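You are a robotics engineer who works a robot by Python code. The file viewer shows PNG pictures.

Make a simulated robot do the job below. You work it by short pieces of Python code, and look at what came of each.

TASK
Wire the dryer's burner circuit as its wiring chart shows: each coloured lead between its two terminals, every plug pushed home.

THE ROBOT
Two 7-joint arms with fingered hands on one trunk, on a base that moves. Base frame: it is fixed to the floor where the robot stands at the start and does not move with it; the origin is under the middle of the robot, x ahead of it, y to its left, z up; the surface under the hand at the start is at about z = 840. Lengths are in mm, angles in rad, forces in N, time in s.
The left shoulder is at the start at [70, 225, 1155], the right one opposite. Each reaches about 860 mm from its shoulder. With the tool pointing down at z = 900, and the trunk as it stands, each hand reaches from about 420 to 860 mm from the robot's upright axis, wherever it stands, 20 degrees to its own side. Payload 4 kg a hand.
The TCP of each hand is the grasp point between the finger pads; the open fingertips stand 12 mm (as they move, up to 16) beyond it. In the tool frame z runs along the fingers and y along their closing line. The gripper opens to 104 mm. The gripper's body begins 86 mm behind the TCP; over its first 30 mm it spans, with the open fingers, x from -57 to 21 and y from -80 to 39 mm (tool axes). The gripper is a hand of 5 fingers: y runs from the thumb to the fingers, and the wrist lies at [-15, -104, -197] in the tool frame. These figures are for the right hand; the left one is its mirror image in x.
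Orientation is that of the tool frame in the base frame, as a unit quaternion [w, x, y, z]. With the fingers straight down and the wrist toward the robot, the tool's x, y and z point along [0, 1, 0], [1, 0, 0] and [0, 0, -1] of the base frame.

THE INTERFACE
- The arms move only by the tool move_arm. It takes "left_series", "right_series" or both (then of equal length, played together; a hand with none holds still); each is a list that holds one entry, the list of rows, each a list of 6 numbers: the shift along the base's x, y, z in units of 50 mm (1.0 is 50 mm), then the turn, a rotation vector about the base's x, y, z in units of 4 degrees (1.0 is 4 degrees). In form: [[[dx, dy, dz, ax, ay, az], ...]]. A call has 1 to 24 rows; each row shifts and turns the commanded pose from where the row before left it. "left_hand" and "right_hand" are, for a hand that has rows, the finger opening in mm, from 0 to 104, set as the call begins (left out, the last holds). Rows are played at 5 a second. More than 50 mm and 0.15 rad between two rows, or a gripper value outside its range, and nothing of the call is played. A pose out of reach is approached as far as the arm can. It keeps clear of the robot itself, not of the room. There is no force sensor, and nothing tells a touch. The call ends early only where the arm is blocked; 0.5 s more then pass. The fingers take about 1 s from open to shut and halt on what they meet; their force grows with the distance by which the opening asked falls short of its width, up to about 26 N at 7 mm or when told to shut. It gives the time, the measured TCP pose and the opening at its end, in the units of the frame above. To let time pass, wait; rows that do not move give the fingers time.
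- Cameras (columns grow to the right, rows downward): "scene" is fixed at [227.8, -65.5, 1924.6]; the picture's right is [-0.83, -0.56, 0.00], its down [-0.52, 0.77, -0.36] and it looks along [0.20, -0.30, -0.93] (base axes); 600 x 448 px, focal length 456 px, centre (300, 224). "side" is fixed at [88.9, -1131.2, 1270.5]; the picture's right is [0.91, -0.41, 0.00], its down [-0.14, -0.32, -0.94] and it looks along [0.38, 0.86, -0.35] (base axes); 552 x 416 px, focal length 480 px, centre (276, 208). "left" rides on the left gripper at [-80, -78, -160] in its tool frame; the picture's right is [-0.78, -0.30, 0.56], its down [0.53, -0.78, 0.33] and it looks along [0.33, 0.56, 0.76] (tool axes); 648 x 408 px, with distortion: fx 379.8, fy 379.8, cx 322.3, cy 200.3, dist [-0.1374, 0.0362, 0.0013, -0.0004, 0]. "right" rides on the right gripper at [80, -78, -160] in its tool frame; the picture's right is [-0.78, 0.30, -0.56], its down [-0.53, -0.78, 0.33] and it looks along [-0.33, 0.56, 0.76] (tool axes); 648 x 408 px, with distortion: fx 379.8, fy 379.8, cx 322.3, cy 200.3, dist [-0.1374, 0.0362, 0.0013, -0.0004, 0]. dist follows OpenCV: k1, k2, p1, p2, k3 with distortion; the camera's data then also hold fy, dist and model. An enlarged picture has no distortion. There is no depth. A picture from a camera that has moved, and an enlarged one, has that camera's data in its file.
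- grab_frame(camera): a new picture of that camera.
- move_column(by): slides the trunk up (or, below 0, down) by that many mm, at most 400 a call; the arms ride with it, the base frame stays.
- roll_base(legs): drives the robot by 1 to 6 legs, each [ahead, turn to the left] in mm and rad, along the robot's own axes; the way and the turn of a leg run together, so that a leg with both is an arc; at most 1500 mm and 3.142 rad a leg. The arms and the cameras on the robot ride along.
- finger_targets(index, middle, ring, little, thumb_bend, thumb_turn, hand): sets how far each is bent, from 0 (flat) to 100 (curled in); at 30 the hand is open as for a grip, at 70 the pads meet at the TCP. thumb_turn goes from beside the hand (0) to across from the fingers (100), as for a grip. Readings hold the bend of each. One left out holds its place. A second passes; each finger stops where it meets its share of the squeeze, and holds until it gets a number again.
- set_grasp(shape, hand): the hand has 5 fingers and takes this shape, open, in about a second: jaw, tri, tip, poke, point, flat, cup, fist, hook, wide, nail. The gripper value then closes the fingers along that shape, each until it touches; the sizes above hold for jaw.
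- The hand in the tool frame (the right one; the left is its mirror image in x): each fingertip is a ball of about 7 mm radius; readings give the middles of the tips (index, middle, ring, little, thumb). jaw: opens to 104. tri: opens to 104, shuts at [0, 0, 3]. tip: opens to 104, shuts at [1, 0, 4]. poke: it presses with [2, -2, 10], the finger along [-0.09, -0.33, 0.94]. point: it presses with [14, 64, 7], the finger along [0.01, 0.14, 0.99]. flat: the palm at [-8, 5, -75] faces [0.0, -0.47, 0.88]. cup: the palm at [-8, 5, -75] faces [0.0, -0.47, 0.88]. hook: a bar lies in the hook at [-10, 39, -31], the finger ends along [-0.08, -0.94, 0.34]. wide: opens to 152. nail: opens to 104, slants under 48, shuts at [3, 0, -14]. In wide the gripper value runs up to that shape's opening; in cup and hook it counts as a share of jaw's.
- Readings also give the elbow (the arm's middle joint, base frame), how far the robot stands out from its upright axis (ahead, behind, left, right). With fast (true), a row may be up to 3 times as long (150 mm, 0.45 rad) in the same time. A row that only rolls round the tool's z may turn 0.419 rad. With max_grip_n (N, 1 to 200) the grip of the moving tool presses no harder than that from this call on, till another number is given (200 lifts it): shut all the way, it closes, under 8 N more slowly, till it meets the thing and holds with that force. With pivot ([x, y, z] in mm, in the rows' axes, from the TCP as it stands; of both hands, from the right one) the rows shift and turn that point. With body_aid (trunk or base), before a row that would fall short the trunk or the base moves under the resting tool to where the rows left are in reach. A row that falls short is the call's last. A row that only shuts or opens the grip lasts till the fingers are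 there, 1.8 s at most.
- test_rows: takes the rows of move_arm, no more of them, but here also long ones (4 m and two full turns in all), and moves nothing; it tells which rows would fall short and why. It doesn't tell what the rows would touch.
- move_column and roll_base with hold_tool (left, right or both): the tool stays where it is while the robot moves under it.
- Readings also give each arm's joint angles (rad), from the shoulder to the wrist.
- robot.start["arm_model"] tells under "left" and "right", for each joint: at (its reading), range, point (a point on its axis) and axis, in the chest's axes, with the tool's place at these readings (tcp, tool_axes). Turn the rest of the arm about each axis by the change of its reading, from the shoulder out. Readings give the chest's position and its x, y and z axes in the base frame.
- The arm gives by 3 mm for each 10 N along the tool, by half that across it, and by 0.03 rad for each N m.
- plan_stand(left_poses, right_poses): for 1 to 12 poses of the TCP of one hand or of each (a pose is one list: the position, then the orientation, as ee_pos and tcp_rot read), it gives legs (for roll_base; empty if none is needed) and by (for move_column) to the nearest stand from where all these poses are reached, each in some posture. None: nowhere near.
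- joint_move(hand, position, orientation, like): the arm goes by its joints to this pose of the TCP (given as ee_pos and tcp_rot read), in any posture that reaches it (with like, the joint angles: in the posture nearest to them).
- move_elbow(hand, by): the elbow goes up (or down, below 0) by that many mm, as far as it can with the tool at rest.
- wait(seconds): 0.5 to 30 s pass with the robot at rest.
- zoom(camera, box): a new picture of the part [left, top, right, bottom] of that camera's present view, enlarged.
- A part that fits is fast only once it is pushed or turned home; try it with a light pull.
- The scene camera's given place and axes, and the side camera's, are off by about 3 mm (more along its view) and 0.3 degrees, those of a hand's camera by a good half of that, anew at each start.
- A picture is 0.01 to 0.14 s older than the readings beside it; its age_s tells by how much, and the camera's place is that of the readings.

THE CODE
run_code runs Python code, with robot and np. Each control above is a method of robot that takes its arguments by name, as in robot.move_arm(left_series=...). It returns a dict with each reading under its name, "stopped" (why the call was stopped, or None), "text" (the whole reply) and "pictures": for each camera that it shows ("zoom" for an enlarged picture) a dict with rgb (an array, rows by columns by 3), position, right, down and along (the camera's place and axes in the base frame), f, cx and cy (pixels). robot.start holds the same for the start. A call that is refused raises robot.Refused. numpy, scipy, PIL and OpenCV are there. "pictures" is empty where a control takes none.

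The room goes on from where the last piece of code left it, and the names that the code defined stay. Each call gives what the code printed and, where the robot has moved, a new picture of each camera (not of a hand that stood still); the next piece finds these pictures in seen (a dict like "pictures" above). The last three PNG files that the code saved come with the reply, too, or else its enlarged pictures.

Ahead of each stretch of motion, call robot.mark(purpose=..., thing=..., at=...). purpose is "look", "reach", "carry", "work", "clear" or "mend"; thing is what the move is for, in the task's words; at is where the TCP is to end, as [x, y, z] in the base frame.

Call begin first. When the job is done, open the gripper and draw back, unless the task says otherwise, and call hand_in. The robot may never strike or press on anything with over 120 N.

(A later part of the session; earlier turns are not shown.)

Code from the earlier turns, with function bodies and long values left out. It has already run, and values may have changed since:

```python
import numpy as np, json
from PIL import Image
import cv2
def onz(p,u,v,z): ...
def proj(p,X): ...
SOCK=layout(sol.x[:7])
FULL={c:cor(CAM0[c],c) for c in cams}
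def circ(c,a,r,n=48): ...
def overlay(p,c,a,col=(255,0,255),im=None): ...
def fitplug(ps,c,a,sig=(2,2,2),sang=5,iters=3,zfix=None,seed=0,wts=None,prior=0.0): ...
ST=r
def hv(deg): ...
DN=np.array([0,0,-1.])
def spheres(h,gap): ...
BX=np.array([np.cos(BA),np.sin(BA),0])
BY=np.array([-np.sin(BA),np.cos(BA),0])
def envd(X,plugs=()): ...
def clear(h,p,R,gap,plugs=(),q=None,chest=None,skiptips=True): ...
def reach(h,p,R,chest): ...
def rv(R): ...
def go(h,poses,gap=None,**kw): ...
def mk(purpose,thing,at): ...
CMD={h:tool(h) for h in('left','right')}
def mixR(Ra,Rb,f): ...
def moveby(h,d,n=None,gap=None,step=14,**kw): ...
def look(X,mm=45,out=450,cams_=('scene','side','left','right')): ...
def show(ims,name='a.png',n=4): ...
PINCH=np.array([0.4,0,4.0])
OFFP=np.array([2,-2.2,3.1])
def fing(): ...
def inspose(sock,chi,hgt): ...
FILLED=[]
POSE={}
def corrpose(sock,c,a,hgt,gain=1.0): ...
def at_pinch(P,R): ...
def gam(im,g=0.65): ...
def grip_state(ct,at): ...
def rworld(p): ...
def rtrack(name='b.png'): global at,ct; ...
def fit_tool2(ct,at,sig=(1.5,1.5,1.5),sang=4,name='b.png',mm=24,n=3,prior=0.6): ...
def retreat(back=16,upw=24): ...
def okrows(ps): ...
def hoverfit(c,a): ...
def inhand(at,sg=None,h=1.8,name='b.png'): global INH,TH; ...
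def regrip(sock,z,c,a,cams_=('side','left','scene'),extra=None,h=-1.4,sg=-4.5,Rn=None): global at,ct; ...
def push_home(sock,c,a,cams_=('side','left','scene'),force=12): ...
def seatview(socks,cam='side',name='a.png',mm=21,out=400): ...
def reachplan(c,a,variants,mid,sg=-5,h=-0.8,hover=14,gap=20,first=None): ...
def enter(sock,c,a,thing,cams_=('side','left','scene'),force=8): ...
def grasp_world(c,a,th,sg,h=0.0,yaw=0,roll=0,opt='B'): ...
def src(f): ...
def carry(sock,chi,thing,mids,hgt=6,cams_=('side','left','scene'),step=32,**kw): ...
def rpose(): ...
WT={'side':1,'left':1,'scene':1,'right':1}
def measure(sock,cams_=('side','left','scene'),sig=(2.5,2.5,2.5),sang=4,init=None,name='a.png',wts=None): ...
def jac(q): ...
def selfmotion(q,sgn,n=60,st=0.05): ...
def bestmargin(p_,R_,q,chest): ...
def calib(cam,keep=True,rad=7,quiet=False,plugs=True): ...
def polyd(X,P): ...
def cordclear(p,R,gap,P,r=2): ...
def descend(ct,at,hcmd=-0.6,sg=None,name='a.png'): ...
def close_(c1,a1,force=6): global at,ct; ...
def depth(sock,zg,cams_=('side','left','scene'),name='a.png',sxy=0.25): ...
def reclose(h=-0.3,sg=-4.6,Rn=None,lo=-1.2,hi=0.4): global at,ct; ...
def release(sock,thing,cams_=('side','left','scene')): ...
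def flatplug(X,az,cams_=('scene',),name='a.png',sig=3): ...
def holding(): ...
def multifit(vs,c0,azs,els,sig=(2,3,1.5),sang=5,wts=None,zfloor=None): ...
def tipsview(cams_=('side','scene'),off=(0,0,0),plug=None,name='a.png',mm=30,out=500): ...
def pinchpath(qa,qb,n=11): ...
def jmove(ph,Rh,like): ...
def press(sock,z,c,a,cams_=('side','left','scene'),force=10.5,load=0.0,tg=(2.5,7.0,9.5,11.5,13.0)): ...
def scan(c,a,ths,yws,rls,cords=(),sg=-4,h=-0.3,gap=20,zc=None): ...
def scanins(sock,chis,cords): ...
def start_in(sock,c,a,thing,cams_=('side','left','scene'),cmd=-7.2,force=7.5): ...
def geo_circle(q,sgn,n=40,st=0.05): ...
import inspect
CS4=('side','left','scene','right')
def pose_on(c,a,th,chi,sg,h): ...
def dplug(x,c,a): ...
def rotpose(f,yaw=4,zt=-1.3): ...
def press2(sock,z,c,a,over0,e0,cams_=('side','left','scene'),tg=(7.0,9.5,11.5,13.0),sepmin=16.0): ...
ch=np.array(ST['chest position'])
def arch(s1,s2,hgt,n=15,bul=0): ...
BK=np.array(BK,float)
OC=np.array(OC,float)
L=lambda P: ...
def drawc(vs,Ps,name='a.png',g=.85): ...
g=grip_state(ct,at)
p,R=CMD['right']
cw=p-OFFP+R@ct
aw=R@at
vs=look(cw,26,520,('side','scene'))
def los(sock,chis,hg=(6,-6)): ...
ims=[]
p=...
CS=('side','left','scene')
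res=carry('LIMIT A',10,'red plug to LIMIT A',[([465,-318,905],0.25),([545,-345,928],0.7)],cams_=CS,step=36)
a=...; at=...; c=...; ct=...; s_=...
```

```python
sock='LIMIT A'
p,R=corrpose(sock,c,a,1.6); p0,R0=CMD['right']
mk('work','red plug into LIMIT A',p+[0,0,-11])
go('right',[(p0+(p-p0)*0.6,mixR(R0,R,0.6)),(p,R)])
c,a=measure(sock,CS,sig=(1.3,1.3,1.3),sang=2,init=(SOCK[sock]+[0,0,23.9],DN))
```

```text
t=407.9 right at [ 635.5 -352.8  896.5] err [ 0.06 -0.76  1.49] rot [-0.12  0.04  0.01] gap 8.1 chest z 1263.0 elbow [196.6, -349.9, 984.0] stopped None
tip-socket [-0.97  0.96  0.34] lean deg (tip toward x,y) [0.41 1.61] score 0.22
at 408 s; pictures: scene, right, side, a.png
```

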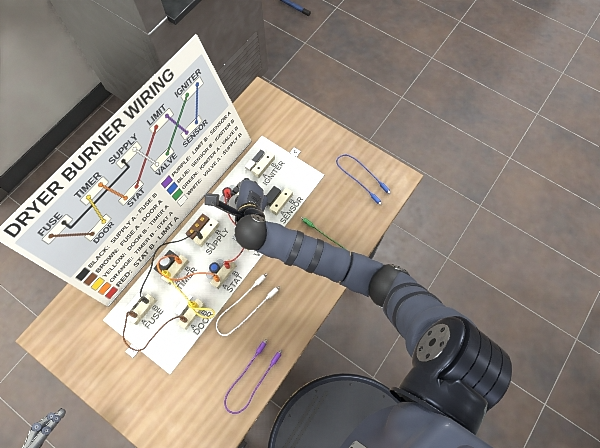

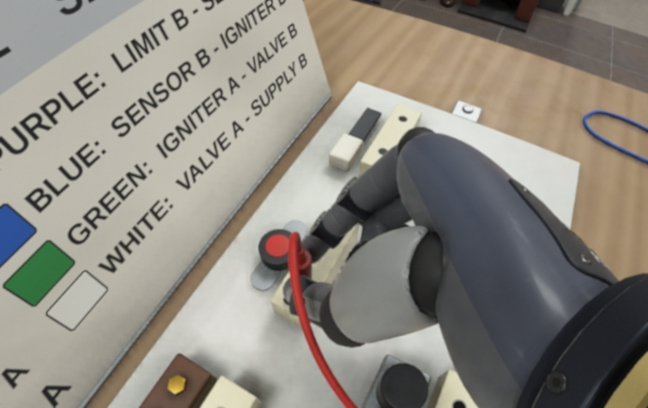

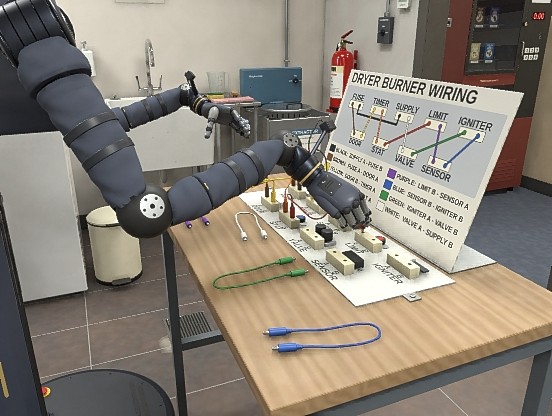

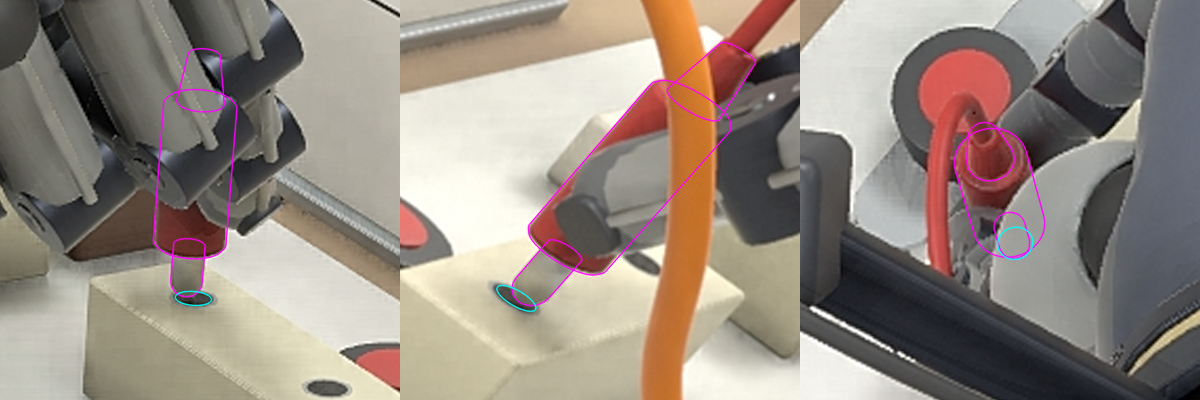

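```python
p,R=CMD['right']; d=np.array([1.1,-0.7,0])
go('right',[(p+d+[0,0,-0.2],R),(p+d+[0.1,0,-2.6],R)])
z,c,a=depth(sock,-1.8,CS,sxy=0.6); rtrack(); print(grip_state(ct,at)); fing()
```

```text
t=408.5 right at [ 636.3 -353.1  893.2] err [-0.34 -0.36  0.79] rot [-0.01  0.05  0.04] gap 8.1 chest z 1263.2 elbow [197.1, -354.3, 986.1] stopped None
depth: tip-socket [ 0.14  0.28 -0.86] lean [-1.54  1.69] score 0.21
  in-hand shift [0.84 0.72 0.05] turn 0.6 th 37.0 score 0.22
{'s': -3.3, 'h': 1.7, 'lat': 0.8, 'sep': 23.2, 'th': 37.0, 'skew': -1.1}
  tips [1.0, 11.5, 4.6] [0.2, -11.6, 3.1] gap 8.1 pinchCMD [ 639.25 -352.25  889.4 ]
at 409 s; pictures: scene, side, a.png, b.png
```

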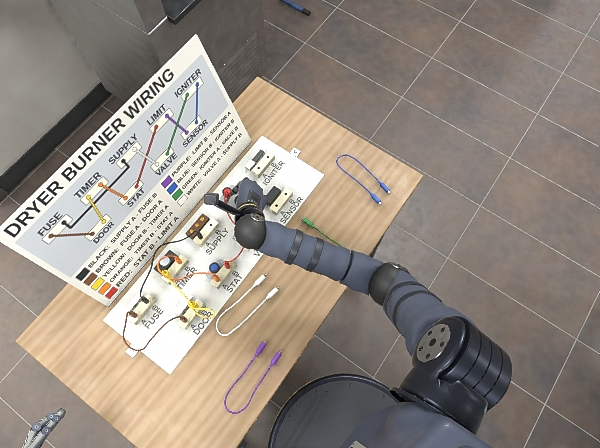

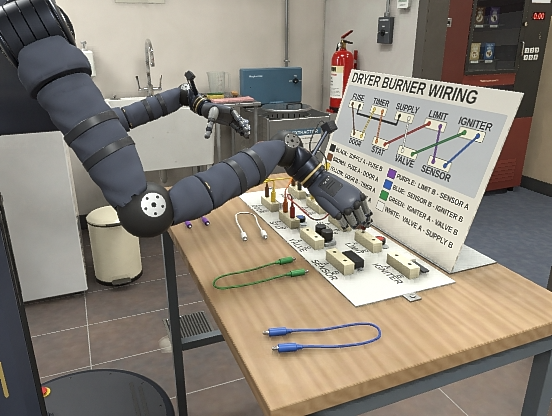

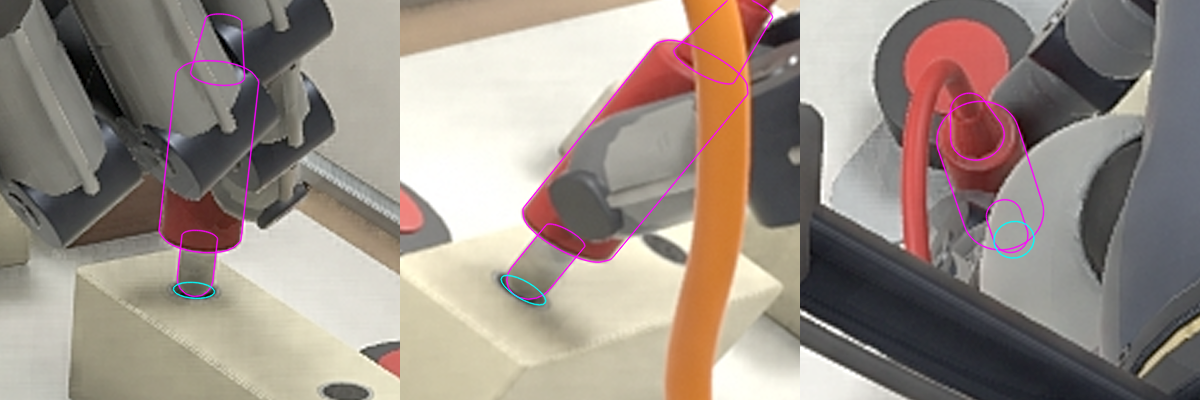

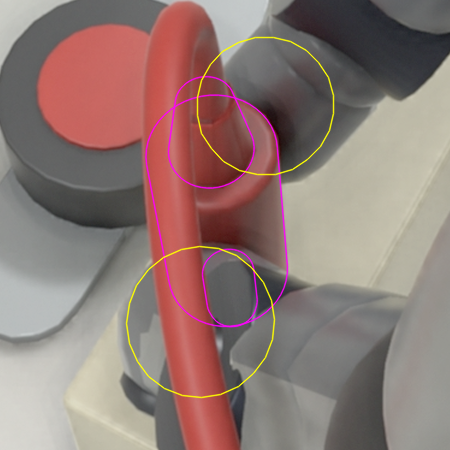

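```python
moveby('right',[0.2,0.7,-7.4],2); fing()
z,c,a=depth(sock,-3.8,CS); rtrack(); print(grip_state(ct,at))
```

```text
t=409.4 right at [ 635.1 -352.2  884.4] err [-1.74 -0.16 -0.61] rot [0.09 0.17 0.08] gap 6.6 chest z 1263.2 elbow [198.2, -350.8, 984.1] stopped None
  tips [1.6, 7.8, 2.8] [0.8, -8.2, 2.8] gap 6.6 pinchCMD [ 639.45 -351.55  882.  ]
depth: tip-socket [-0.17 -0.05 -1.43] lean [-4.92  1.15] score 0.06
  in-hand shift [-0.22 -0.28  0.03] turn 1.8 th 35.3 score 0.06
{'s': -4.7, 'h': 1.6, 'lat': 0.4, 'sep': 16.0, 'th': 35.3, 'skew': -0.6}
at 409 s; pictures: scene, right, side, a.png, b.png
```

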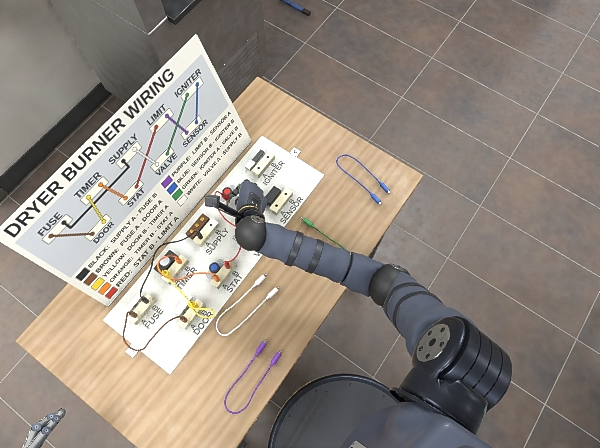

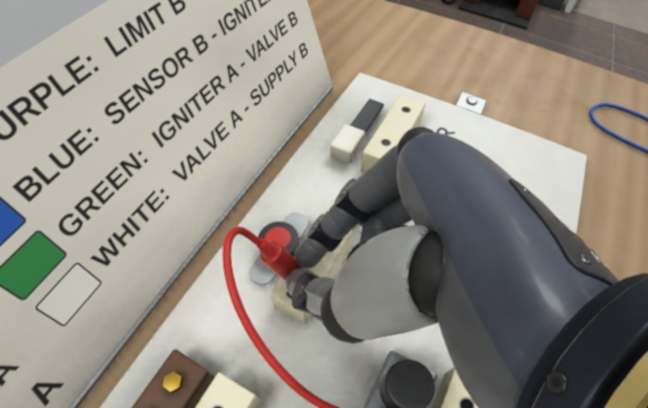

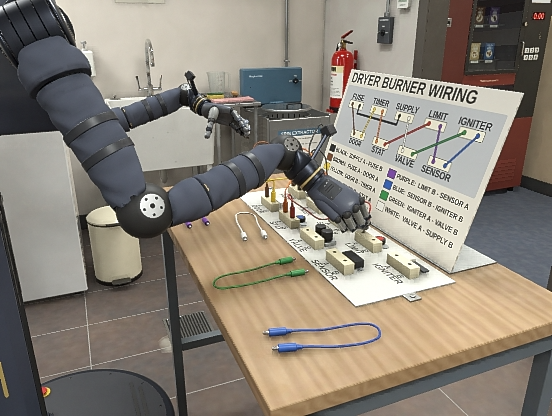

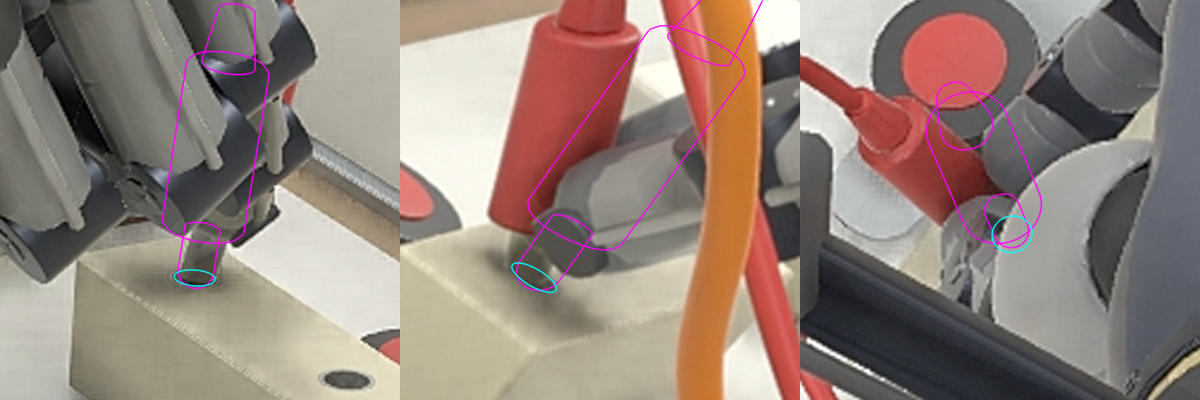

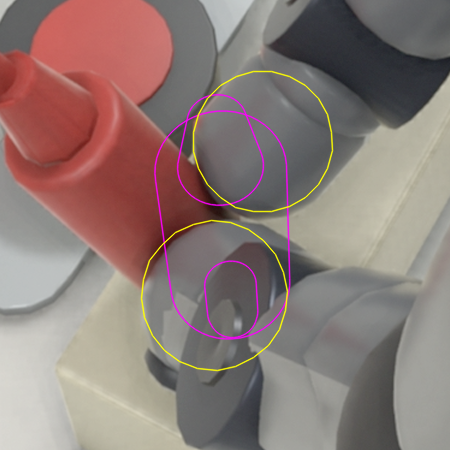

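```python
S=SOCK[sock]; calib('right',False,quiet=True)
vs=look(S+[6,0,18],38,400,CS4); POSE.pop('right',None)
res=[]
for tx,ty in[(.4,.1),(.5,0),(.45,.25),(.3,.1),(.55,.2)]:
    u=np.array([tx,ty,np.sqrt(1-tx*tx-ty*ty)]); res.append(fitplug(vs,S+[0,0,-1.0]+u*22.3,-u,(2,2,2),6,wts=[.1,1,1,1],seed=len(res)))
res.sort(key=lambda r:-r[2])
for r_ in res[:3]: print(r_[0],r_[1],'tip',r_[0]+r_[1]*22.3-S,round(r_[2],3))
cR,aR=res[0][:2]
show([overlay(p,cR,aR,im=gam(p['rgb'],.75)) for p in vs],'a.png')
X=(SOCK['STAT B']+S)/2+[0,0,45]; vs=look(X,125,520,('left','side','right')); show([gam(q['rgb'],.8) for q in vs],'b.png')
```

```text
[ 647.81 -347.46  881.72] [-0.37 -0.16 -0.92] tip [ 0.21 -0.39 -1.83] 0.18
[ 647.81 -347.5   881.62] [-0.37 -0.16 -0.92] tip [ 0.27 -0.44 -1.96] 0.18
[ 647.77 -347.47  881.59] [-0.37 -0.15 -0.91] tip [ 0.1  -0.31 -1.94] 0.18
at 409 s; pictures: a.png, b.png
```

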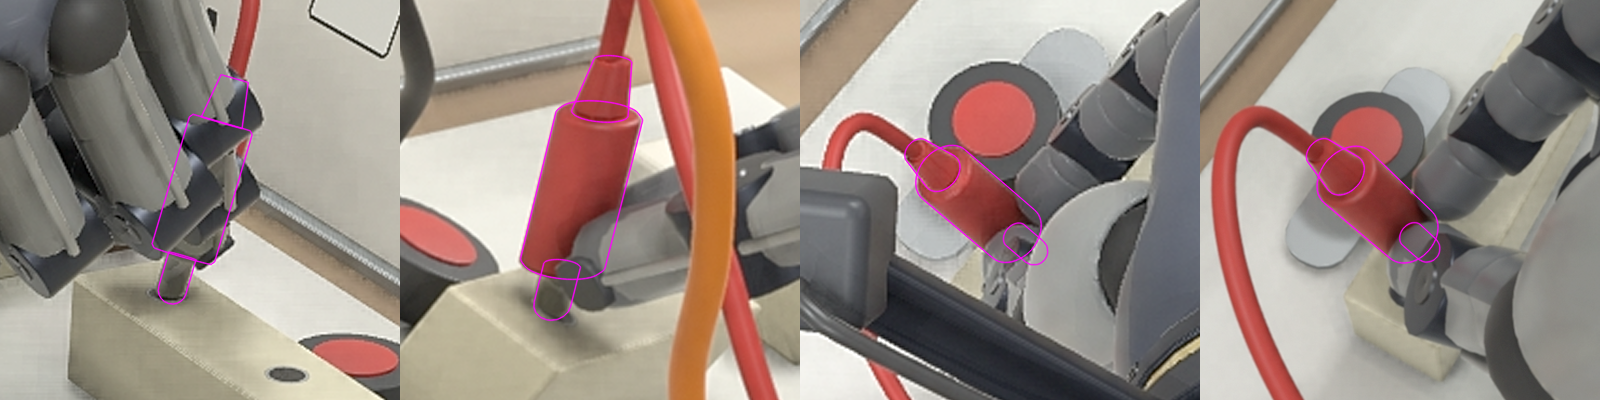

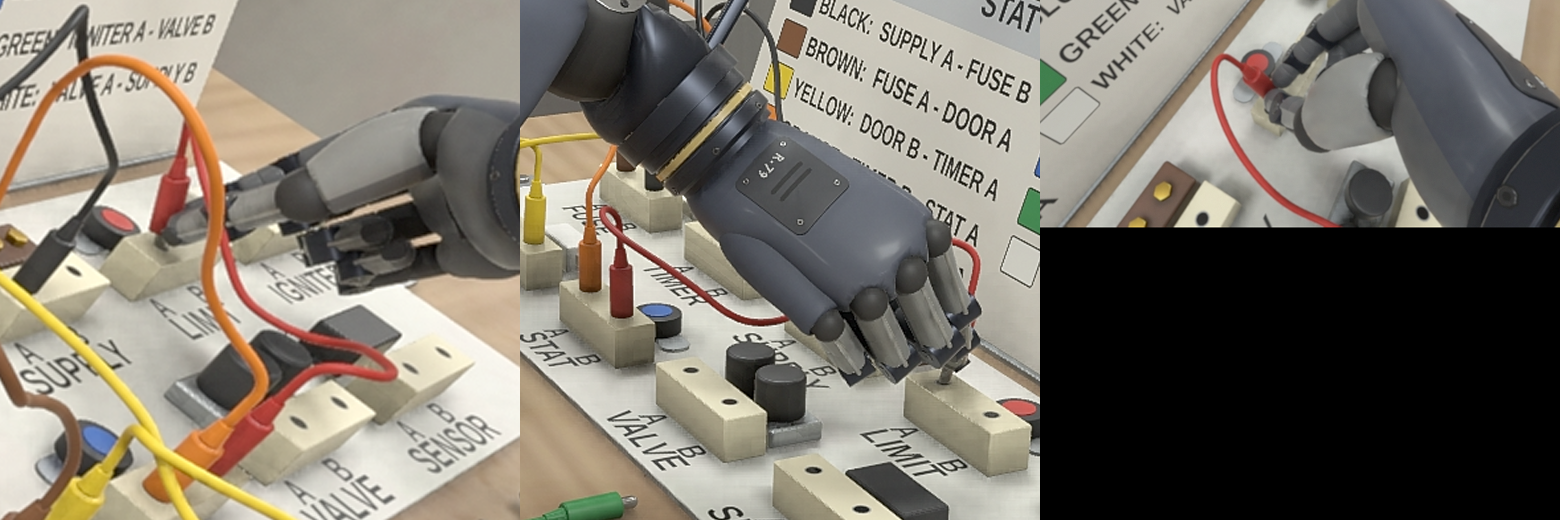

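```python
top=cR-aR*21; RC=np.array([top,top+[7,4,16],top+[2,16,24],top+[-14,32,14],top+[-35,48,-10],(585,-275,878),(555,-250,895),(535,-225,918),(540,-211,900)])
drawc(vs,[RC],'b.png')
ch=np.array(ST['chest position'])
for th in(39,43):
    for chi in(5,15,25):
        p1,R1=pose_on(cR,aR,th,chi,-5,-1); b=reach('right',p1,R1,ch); cl=clear('right',p1-OFFP,R1,22,FILLED)
        p2,R2=pose_on(S+[0,0,22.3-9.5-3],DN+[1e-6,0,0],th,chi,-5,-1); b2=reach('right',p2,R2,ch); c2=clear('right',p2-OFFP,R2,22,FILLED)
        print(th,chi,'|',None if b is None else round(b[0],2),'blk',cl['blocks'],'chart',cl['chart'],'cord',cordclear(p1-OFFP,R1,22,RC),cordclear(p1-OFFP,R1,22,BK),'turn',round(np.degrees(np.linalg.norm(rv(R1@CMD['right'][1].T)))),'| home',None if b2 is None else round(b2[0],2),c2['blocks'],c2['plugs'])
```

```text
39 5 | 0.37 blk (25.7, 1) chart (66.1, 1) cord (-8.7, 4) (59.3, 5) turn 21 | home 0.62 (11.5, 14) (72.5, 5)
39 15 | 0.45 blk (23.5, 1) chart (60.5, 1) cord (-3.0, 4) (67.0, 5) turn 21 | home 0.68 (10.2, 14) (79.7, 4)
39 25 | 0.55 blk (21.2, 1) chart (55.0, 1) cord (2.4, 4) (75.2, 5) turn 25 | home 0.75 (13.7, 13) (84.3, 4)
43 5 | 0.42 blk (25.8, 1) chart (66.4, 0) cord (-7.1, 4) (60.3, 5) turn 18 | home 0.57 (7.9, 14) (70.9, 19)
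43 15 | 0.5 blk (23.6, 1) chart (61.3, 1) cord (-1.7, 4) (68.5, 5) turn 17 | home 0.63 (6.0, 14) (80.2, 4)
43 25 | 0.6 blk (21.3, 1) chart (55.8, 1) cord (3.9, 4) (77.2, 5) turn 22 | home 0.7 (10.3, 13) (85.0, 4)
at 409 s; pictures: b.png
```

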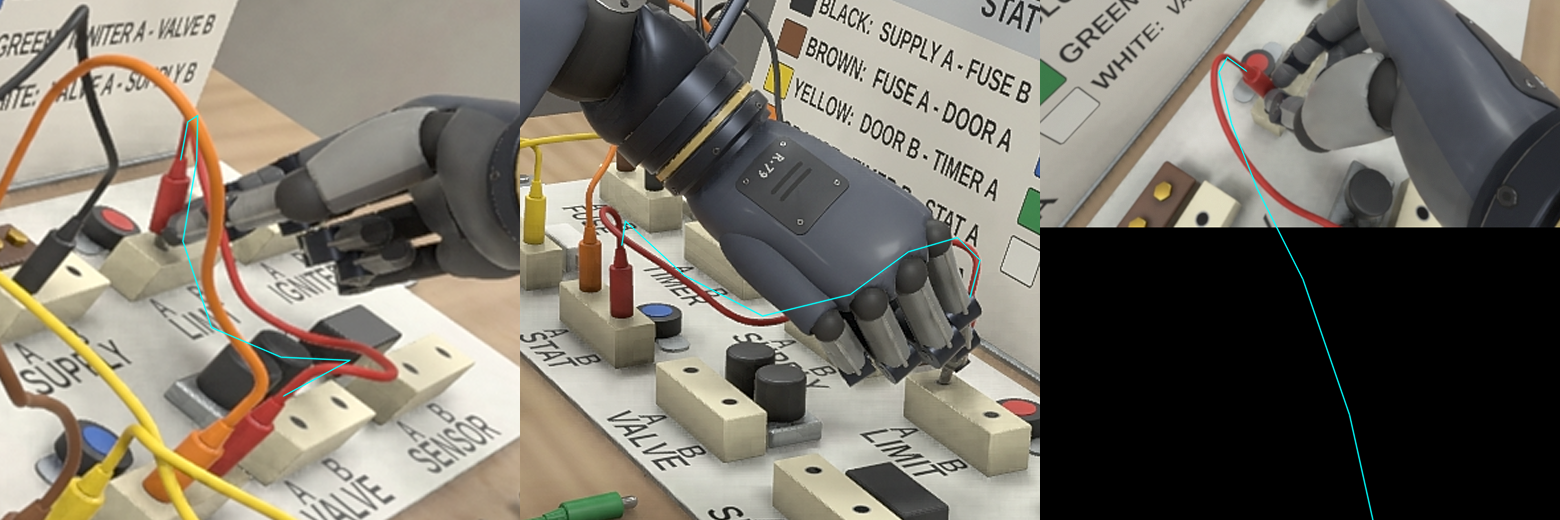

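```python
def standoff(c,a,th,chi,sg=-5,h=-1,back=13):
    p1,R1=pose_on(c,a,th,chi,sg,h); dw=np.cross(R1[:,1],a); dw*=np.sign(dw@R1[:,2])/np.linalg.norm(dw)
    return p1,R1,p1-dw*back
p1,R1,ph=standoff(cR,aR,43,28); p0,R0=CMD['right']; P0=p0+R0@PINCH; P1=ph+R1@PINCH; print(P0,P1)
ps=[at_pinch(P0+(P1-P0)*f+np.array([-1.5,0,0])*np.sin(np.pi*f),mixR(R0,R1,f)) for f in(0.2,0.48,0.76,0.93,1)]
if okrows(ps):
    mk('mend','red plug leaning in LIMIT A',p1); go('right',ps,gap=20); fing()
    calib('right',False,quiet=True); vs=look(S+[6,0,18],38,400,CS4); POSE.pop('right',None)
    res=[fitplug(vs,S+[0,0,-1.6]+u*22.3,-u,(1.5,1.5,1.5),6,wts=[.4,1,1,1],seed=i) for i,u in enumerate([-aR,-(aR+DN)/np.linalg.norm(aR+DN)])]
    res.sort(key=lambda r:-r[2]); cR,aR,s_=res[0]; print(cR,aR,'tip',cR+aR*22.3-S,s_)
    show([overlay(p,cR,aR,im=gam(p['rgb'],.75)) for p in vs],'a.png')
    ct,at=hoverfit(cR,aR)
```

```text
[ 639.45 -351.55  882.  ] [ 642.46 -355.    893.85]
t=410.8 right at [ 641.8 -355.   897.1] err [ 0.79  0.91 -0.39] rot [-0.08 -0.02 -0.09] gap 19.5 chest z 1263.2 elbow [229.1, -379.9, 1019.6] stopped None
  tips [0.8, 17.4, 3.9] [0.3, -18.1, 3.3] gap 19.5 pinchCMD [ 642.46 -355.    893.85]
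[ 645.5  -348.65  885.25] [-0.13 -0.13 -0.98] tip [ 3.38 -1.03  0.18] 0.0624469518661499
{'s': -4.7, 'h': 8.3, 'lat': -0.5, 'sep': 35.5, 'th': 29.3, 'skew': 5.6} 0.09 offset [ 0.84  0.33 -0.15]
at 411 s; pictures: scene, right, side, a.png, b.png
```

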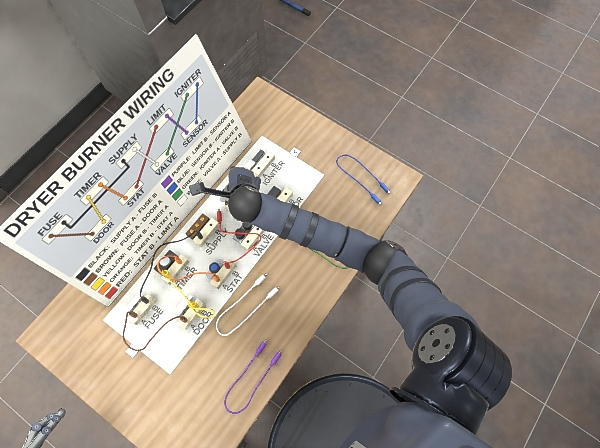

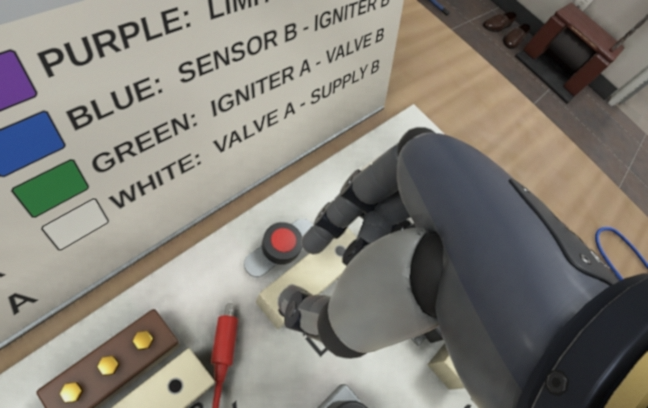

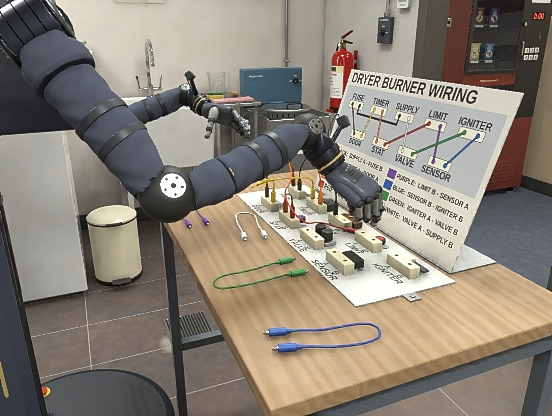

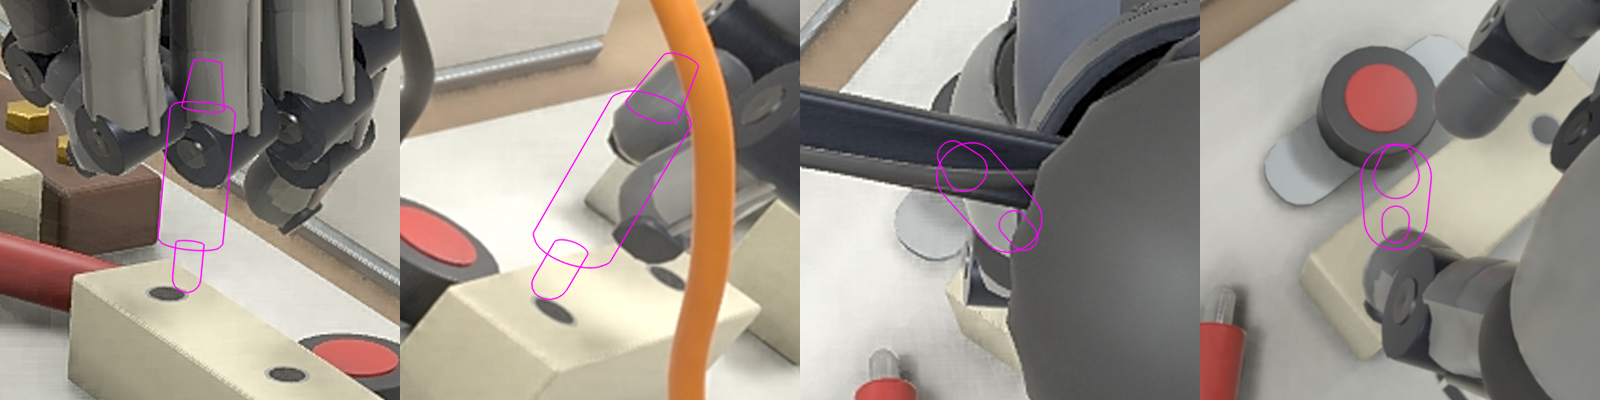

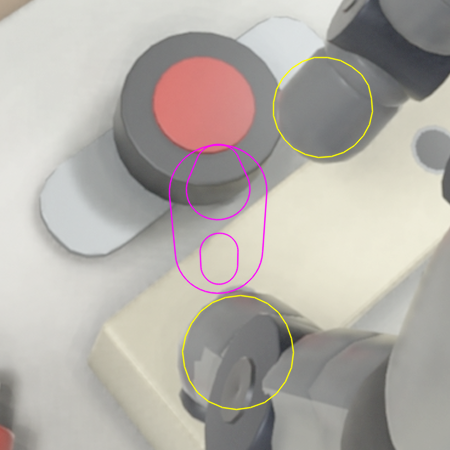

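```python
calib('right',False,quiet=True); X=np.array([645,-305,853.]); vs=look(X,60,480,CS4); POSE.pop('right',None)
show([gam(q['rgb'],.8) for q in vs],'a.png')
r=robot.grab_frame(camera='left'); Image.fromarray(r['pictures']['left']['rgb']).save('c.png')
vs2=look(np.array([580,-270,880.]),120,520,('scene','side','left')); show([gam(q['rgb'],.8) for q in vs2],'b.png')
```

```text
at 411 s; pictures: a.png, c.png, b.png
```

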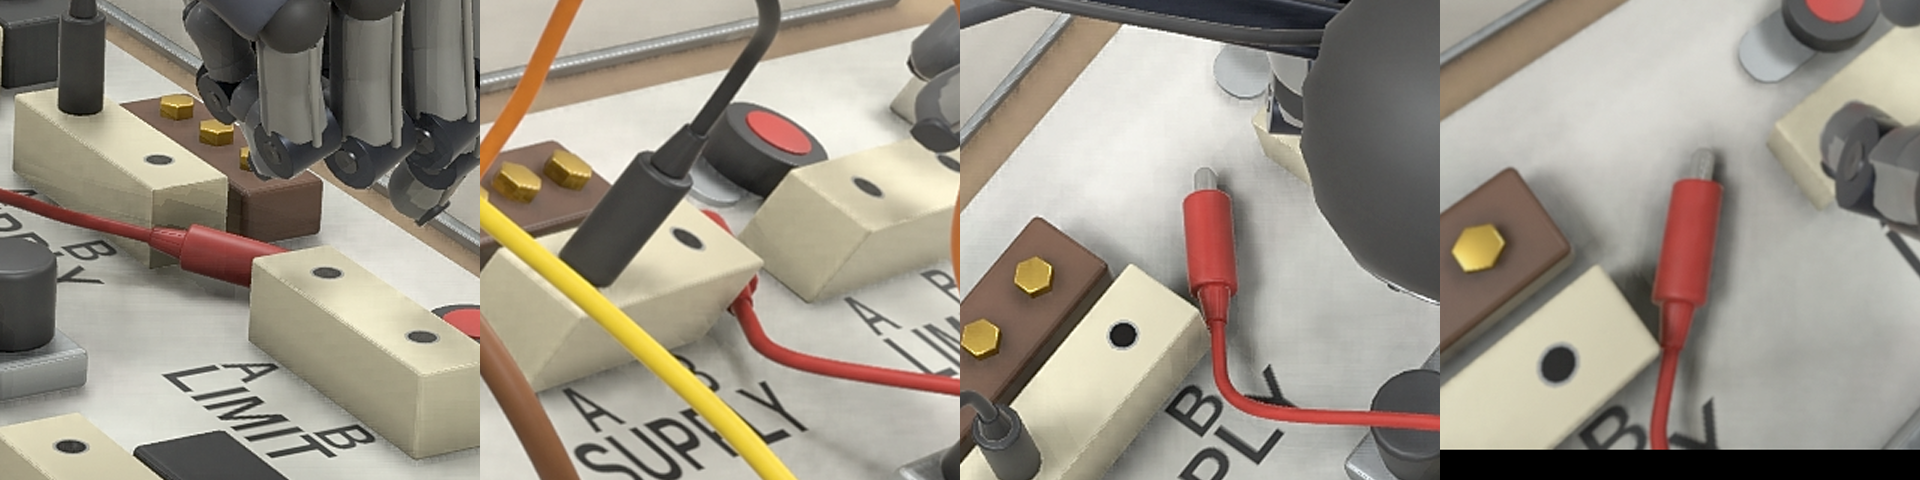

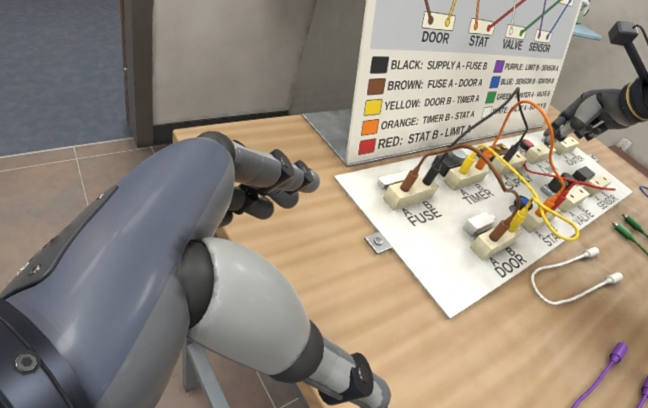

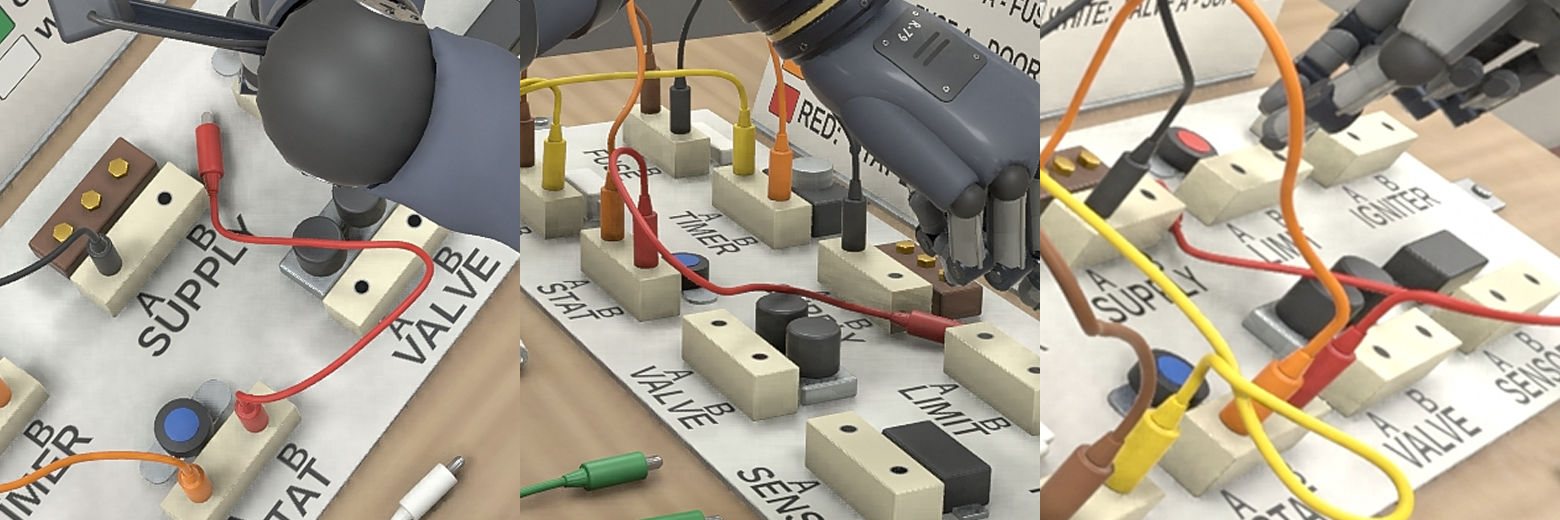

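```python
X0=np.array(onz(vs[2],250,240,850)); print(X0)
calib('right',False,quiet=True); vs=look(X0,30,400,('side','scene','right')); POSE.pop('right',None)
cR,aR=multifit(vs,X0,(-55,),(-8,-15,-22),sig=(2,2,1.5),sang=4,wts=[.7,1,1],zfloor=840.5)
show([overlay(p,cR,aR,im=gam(p['rgb'],.75)) for p in vs],'a.png'); print('tip z',(cR+aR*19.7)[2]-2.6)
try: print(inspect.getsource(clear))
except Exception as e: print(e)
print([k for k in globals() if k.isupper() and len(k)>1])
```

```text
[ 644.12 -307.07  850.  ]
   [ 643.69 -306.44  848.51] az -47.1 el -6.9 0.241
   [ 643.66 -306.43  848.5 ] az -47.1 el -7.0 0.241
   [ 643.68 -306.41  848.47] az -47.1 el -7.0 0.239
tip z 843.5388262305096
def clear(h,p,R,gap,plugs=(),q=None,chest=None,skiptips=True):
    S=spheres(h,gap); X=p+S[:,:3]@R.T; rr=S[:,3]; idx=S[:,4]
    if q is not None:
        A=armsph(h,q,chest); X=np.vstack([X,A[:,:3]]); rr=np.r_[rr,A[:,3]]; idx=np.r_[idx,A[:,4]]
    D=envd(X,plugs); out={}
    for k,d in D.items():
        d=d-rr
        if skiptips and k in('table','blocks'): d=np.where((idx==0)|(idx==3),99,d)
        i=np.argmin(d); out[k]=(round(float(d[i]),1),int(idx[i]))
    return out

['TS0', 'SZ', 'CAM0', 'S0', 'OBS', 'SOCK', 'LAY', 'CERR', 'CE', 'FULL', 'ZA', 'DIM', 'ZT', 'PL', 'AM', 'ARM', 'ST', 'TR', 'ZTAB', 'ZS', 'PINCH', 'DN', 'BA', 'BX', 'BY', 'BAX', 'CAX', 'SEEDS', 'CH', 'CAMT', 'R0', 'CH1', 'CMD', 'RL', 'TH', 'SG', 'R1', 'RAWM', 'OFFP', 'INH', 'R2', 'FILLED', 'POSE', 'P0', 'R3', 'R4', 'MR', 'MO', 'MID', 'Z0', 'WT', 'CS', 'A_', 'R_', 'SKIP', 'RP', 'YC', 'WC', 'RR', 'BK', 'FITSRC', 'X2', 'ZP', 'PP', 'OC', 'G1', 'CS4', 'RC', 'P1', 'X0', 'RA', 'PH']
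at 411 s; pictures: a.png
```

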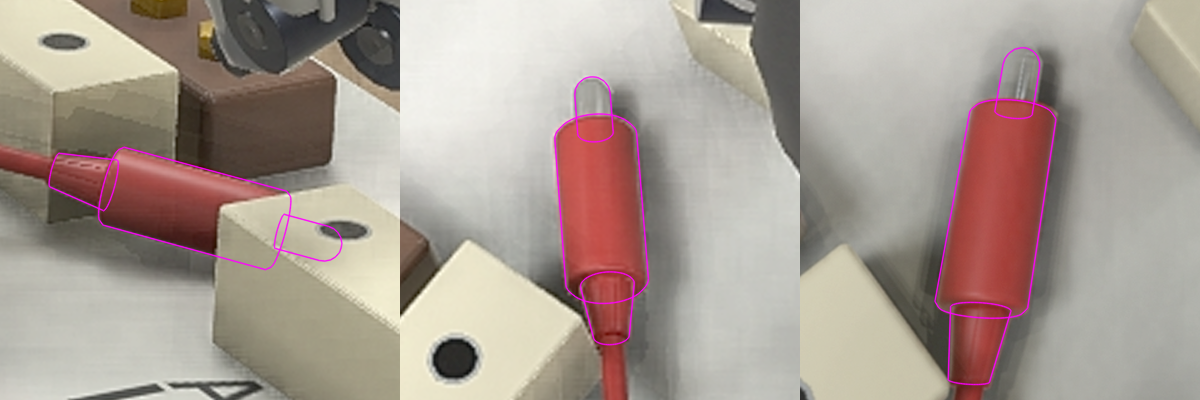

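```python
S_=spheres('right',16); 
for i in range(0,6): print(i,np.round(S_[S_[:,4]==i][[0,-1],:4],1).tolist(),(S_[:,4]==i).sum())
def clear2(p,R,gap):
    S=spheres('right',gap); X=p+S[:,:3]@R.T; D=envd(X,FILLED); return {k:(round(float((d-S[:,3]).min()),1),int(S[np.argmin(d-S[:,3]),4])) for k,d in D.items()}
SKIP=[]
for th in(45,55,65,75,85):
    for yw in(-25,-12,0):
        for sg in(-3,1):
            p1,R1=grasp_world(cR,aR,th,sg,h=-0.3,yaw=yw,roll=0); b=reach('right',p1,R1,ch); cl=clear2(p1-OFFP,R1,16)
            print(th,yw,sg,None if b is None else (float(round(b[0],2))),'blk',cl['blocks'],'plg',cl['plugs'],'chart',cl['chart'],'BK',cordclear(p1-OFFP,R1,16,BK),'OC',cordclear(p1-OFFP,R1,16,OC))
```

```text
0 [[1.0, 15.0, 3.8, 8.5], [6.8, 30.1, -7.2, 8.5]] 5
1 [[6.8, 30.1, -7.2, 9.5], [10.9, 40.5, -28.3, 9.5]] 5
2 [[10.9, 40.5, -28.3, 10.0], [13.0, 32.0, -74.0, 10.0]] 8
3 [[0.0, -15.0, 2.5, 9.0], [0.0, -28.2, -16.3, 9.0]] 5
4 [[0.0, -28.2, -16.3, 10.0], [0.0, -36.6, -48.3, 10.0]] 6
5 [[0.0, -36.6, -48.3, 17.0], [0.0, -37.0, -100.0, 17.0]] 6
45 -25 -3 0.87 blk (-18.4, 1) plg (-4.6, 15) chart (40.8, 2) BK (-10.5, 15) OC (6.9, 22)
45 -25 1 0.88 blk (-18.1, 1) plg (-2.0, 15) chart (38.0, 2) BK (-7.9, 15) OC (3.9, 22)
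45 -12 -3 1.01 blk (-18.9, 1) plg (-8.7, 2) chart (47.4, 1) BK (-8.3, 15) OC (41.6, 22)
45 -12 1 1.02 blk (-18.5, 1) plg (-6.8, 2) chart (44.6, 1) BK (-6.8, 15) OC (40.4, 22)
45 0 -3 1.0 blk (-12.9, 1) plg (-2.1, 2) chart (53.4, 1) BK (2.6, 2) OC (73.0, 15)
45 0 1 1.01 blk (-15.6, 1) plg (-0.9, 2) chart (50.6, 1) BK (2.8, 2) OC (75.3, 15)
55 -25 -3 0.92 blk (-15.1, 1) plg (9.2, 15) chart (40.9, 2) BK (2.5, 15) OC (15.2, 22)
55 -25 1 0.93 blk (-15.6, 1) plg (11.9, 15) chart (38.1, 2) BK (5.5, 15) OC (14.4, 22)
55 -12 -3 1.05 blk (-18.1, 1) plg (3.3, 2) chart (47.4, 1) BK (1.0, 15) OC (51.3, 22)
55 -12 1 1.05 blk (-17.2, 1) plg (6.5, 2) chart (44.7, 1) BK (3.9, 15) OC (51.0, 22)
55 0 -3 1.07 blk (-13.6, 1) plg (2.3, 2) chart (52.4, 14) BK (5.4, 2) OC (80.8, 15)
55 0 1 1.08 blk (-16.3, 1) plg (4.9, 2) chart (49.7, 14) BK (7.5, 2) OC (83.4, 15)
65 -25 -3 0.96 blk (-12.8, 1) plg (23.1, 15) chart (39.5, 8) BK (17.7, 15) OC (35.7, 22)
65 -25 1 0.97 blk (-12.8, 1) plg (26.0, 15) chart (36.7, 8) BK (20.8, 15) OC (36.5, 22)
65 -12 -3 1.06 blk (-15.8, 1) plg (15.3, 2) chart (43.7, 11) BK (13.3, 15) OC (69.3, 22)
65 -12 1 1.05 blk (-15.4, 1) plg (18.9, 2) chart (41.0, 11) BK (16.6, 15) OC (69.9, 22)
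65 0 -3 1.07 blk (-14.5, 1) plg (10.7, 2) chart (44.3, 14) BK (13.0, 2) OC (89.9, 2)
65 0 1 1.07 blk (-15.5, 1) plg (14.1, 2) chart (41.5, 14) BK (15.8, 2) OC (92.7, 2)
75 -25 -3 0.99 blk (-10.5, 1) plg (34.9, 2) chart (37.5, 8) BK (32.4, 15) OC (62.6, 22)
75 -25 1 1.0 blk (-10.3, 1) plg (38.6, 2) chart (34.7, 8) BK (36.0, 15) OC (64.2, 22)
75 -12 -3 1.04 blk (-13.9, 1) plg (26.2, 2) chart (37.3, 14) BK (27.0, 2) OC (91.7, 22)
75 -12 1 1.05 blk (-13.4, 1) plg (30.0, 2) chart (34.6, 14) BK (30.5, 15) OC (93.1, 22)
75 0 -3 1.03 blk (-15.6, 1) plg (19.6, 2) chart (36.2, 14) BK (22.8, 2) OC (98.7, 2)
75 0 1 1.03 blk (-14.3, 1) plg (23.4, 2) chart (33.4, 14) BK (26.3, 2) OC (101.9, 2)
85 -25 -3 1.0 blk (-8.3, 1) plg (44.6, 2) chart (35.2, 8) BK (47.0, 15) OC (92.5, 22)
85 -25 1 1.0 blk (-6.8, 1) plg (48.5, 2) chart (32.4, 8) BK (50.6, 15) OC (94.6, 22)
85 -12 -3 0.99 blk (-12.5, 1) plg (35.6, 2) chart (30.9, 14) BK (39.3, 2) OC (111.4, 2)
85 -12 1 0.99 blk (-11.1, 1) plg (39.5, 2) chart (28.2, 14) BK (43.2, 2) OC (114.9, 2)
85 0 -3 0.92 blk (-15.9, 1) plg (27.5, 2) chart (28.4, 14) BK (31.7, 2) OC (105.2, 2)
85 0 1 0.92 blk (-13.0, 1) plg (31.4, 2) chart (25.6, 14) BK (35.6, 2) OC (108.6, 2)
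at 411 s; pictures: none, as the robot has not moved
```

```python
from scipy import ndimage as ndi
from scipy.optimize import least_squares
from scipy.interpolate import CubicSpline
def redmask(im):
    f=im.astype(float); return (f[...,0]>1.7*f[...,1])&(f[...,0]>1.7*f[...,2])&(f[...,0]>60)&(abs(f[...,1]-f[...,2])<0.22*f[...,0])
def fitcord(vs,P0,maskf,fix=(0,-1),n=80,w=0.35):
    P0=np.array(P0,float); Ds=[]
    for p in vs:
        m=maskf(p['rgb']); sk=ndi.distance_transform_edt(~m)-ndi.distance_transform_edt(m).clip(0,3)+3
        d=np.linalg.norm(P0.mean(0)-p['position']); Ds.append(ndi.gaussian_filter(sk,1.0)*d/p['f'])
    t=np.r_[0,np.cumsum(np.linalg.norm(np.diff(P0,axis=0),axis=1))]; u=np.linspace(0,t[-1],n)
    W=np.full(len(P0),w*0.1); W[list(fix)]=5
    def res(x):
        P=x.reshape(-1,3); C=CubicSpline(t,P)(u); o=[]
        for p,D in zip(vs,Ds):
            q=proj(p,C); o.append(ndi.map_coordinates(D,[q[:,1]-.5,q[:,0]-.5],order=1,mode='nearest'))
        o.append(((P-P0)*W[:,None]).ravel()); o.append(np.diff(C,2,axis=0).ravel()*0.8)
        return np.concatenate(o)
    r=least_squares(res,P0.ravel(),loss='soft_l1',f_scale=1.5); P=r.x.reshape(-1,3); return CubicSpline(t,P)(np.linspace(0,t[-1],25))
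vs2=look(np.array([580,-270,880.]),115,560,('scene','side','left'))
e=cR-aR*21
P0=[e,e+[-12,12,3],(600,-282,862),(575,-291,874),(548,-301,880),(525,-298,882),(518,-272,892),(526,-240,910),(536,-217,920),(540.5,-211,899)]
RC=fitcord(vs2,P0,redmask); print(np.round(RC).astype(int).tolist(),L(RC)); drawc(vs2,[RC])
```

```text
[[630, -291, 851], [623, -283, 852], [617, -278, 853], [611, -276, 855], [604, -277, 858], [594, -279, 863], [583, -283, 869], [571, -289, 874], [559, -294, 879], [548, -300, 883], [538, -306, 886], [529, -309, 888], [521, -311, 892], [513, -310, 898], [507, -304, 904], [503, -294, 911], [503, -278, 916], [506, -259, 919], [510, -241, 921], [516, -225, 922], [523, -215, 923], [530, -210, 922], [535, -208, 918], [539, -209, 911], [540, -211, 899]] 281
at 411 s; pictures: a.png
```

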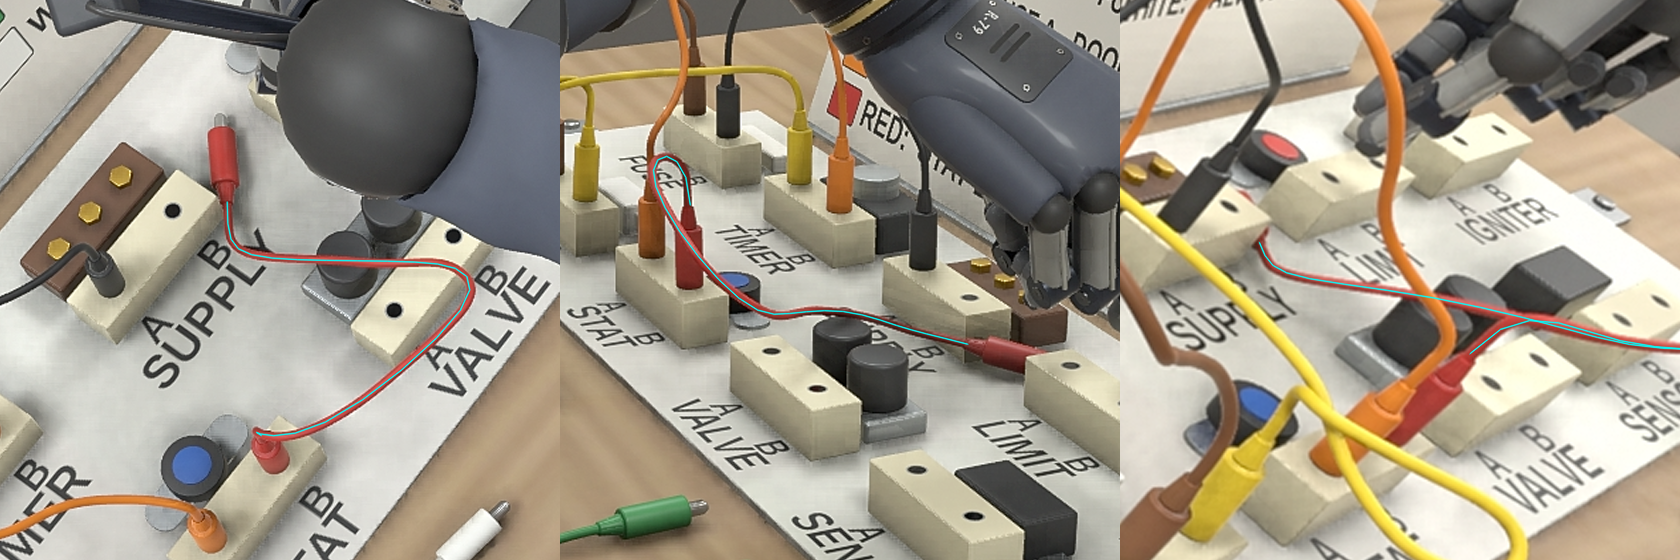

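```python
print(np.round(np.array(BX),1).tolist() if np.ndim(BX)>0 else BX, np.round(np.array(BY),2).tolist())
for n,X in dict(coil=(568,-296,900),coil2=(568,-322,900),valve=(538,-309,900),strip=(668,-270,900),thermo=(665,-370,900),sens=(560,-427,900),stat=(566,-191,900)).items():
    print(n,round(float(900-envd(np.array([X],float),[])['blocks'][0]),1),end='; ')
print()
out=[]
for x in(600,608,616,624):
    for y in(-300,-310,-320,-330):
        for az in(-45,-30,-15,0,15):
            el=np.radians(12); a_=hv(az)*np.cos(el)-[0,0,np.sin(el)]; c_=np.array([x,y,840.5+6*np.cos(el)+13*np.sin(el)])
            if envd(c_+np.outer(np.linspace(-20,20,9),a_),[])['blocks'].min()<7: continue
            p1,R1=grasp_world(c_,a_,42,-4.5,h=-1); cl=clear2(p1-OFFP,R1,18)
            out.append((min(cl['blocks'][0],cl['plugs'][0]),x,y,az,cl['blocks'],cl['plugs'],p1,R1))
out.sort(key=lambda r:-r[0])
for o in out[:10]:
    b=reach('right',o[6],o[7],ch); print(o[:6],None if b is None else (round(b[0],2),np.round(b[1],1).tolist()),round(np.degrees(np.linalg.norm(rv(o[7]@CMD['right'][1].T)))))
```

```text
[1.0, -0.0, 0.0] [0.02, 1.0, 0.0]
coil 867.1; coil2 867.1; valve 864.9; strip 867.1; thermo 867.1; sens 867.1; stat 867.1; 
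(5.4, 616, -300, 0, (5.4, 4), (30.1, 11)) (np.float64(0.97), [0.4, 0.7, -0.3, 1.3, 1.4, -1.0, -1.9]) 157
(3.1, 624, -310, 0, (3.1, 2), (33.8, 11)) (np.float64(0.95), [0.5, 0.7, -0.3, 1.3, 1.4, -1.1, -1.9]) 157
(2.6, 624, -320, -15, (2.6, 0), (35.6, 8)) (np.float64(1.11), [0.4, 0.7, -0.4, 1.4, 1.3, -0.8, -1.5]) 143
(2.4, 624, -300, 0, (2.4, 0), (25.2, 11)) (np.float64(0.97), [0.5, 0.7, -0.4, 1.3, 1.4, -1.0, -1.9]) 157
(0.5, 616, -310, 0, (0.5, 2), (37.9, 11)) (np.float64(0.95), [0.4, 0.7, -0.3, 1.3, 1.4, -1.1, -1.9]) 157
(0.4, 616, -320, -15, (0.4, 4), (39.8, 8)) (np.float64(1.08), [0.4, 0.7, -0.4, 1.4, 1.3, -0.8, -1.5]) 143
(0.1, 616, -310, -15, (0.1, 4), (32.1, 8)) (np.float64(1.06), [0.4, 0.7, -0.4, 1.5, 1.3, -0.8, -1.5]) 143
(-0.1, 616, -300, -15, (-0.1, 4), (24.8, 11)) (np.float64(1.04), [0.4, 0.7, -0.4, 1.5, 1.2, -0.8, -1.5]) 143
(-0.2, 624, -320, 0, (-0.2, 2), (42.9, 11)) (np.float64(0.94), [0.5, 0.7, -0.3, 1.2, 1.5, -1.1, -2.0]) 157
(-0.9, 608, -300, 0, (-0.9, 4), (35.4, 14)) (np.float64(0.97), [0.4, 0.7, -0.3, 1.4, 1.4, -1.0, -1.9]) 157
at 411 s; pictures: none, as the robot has not moved
```

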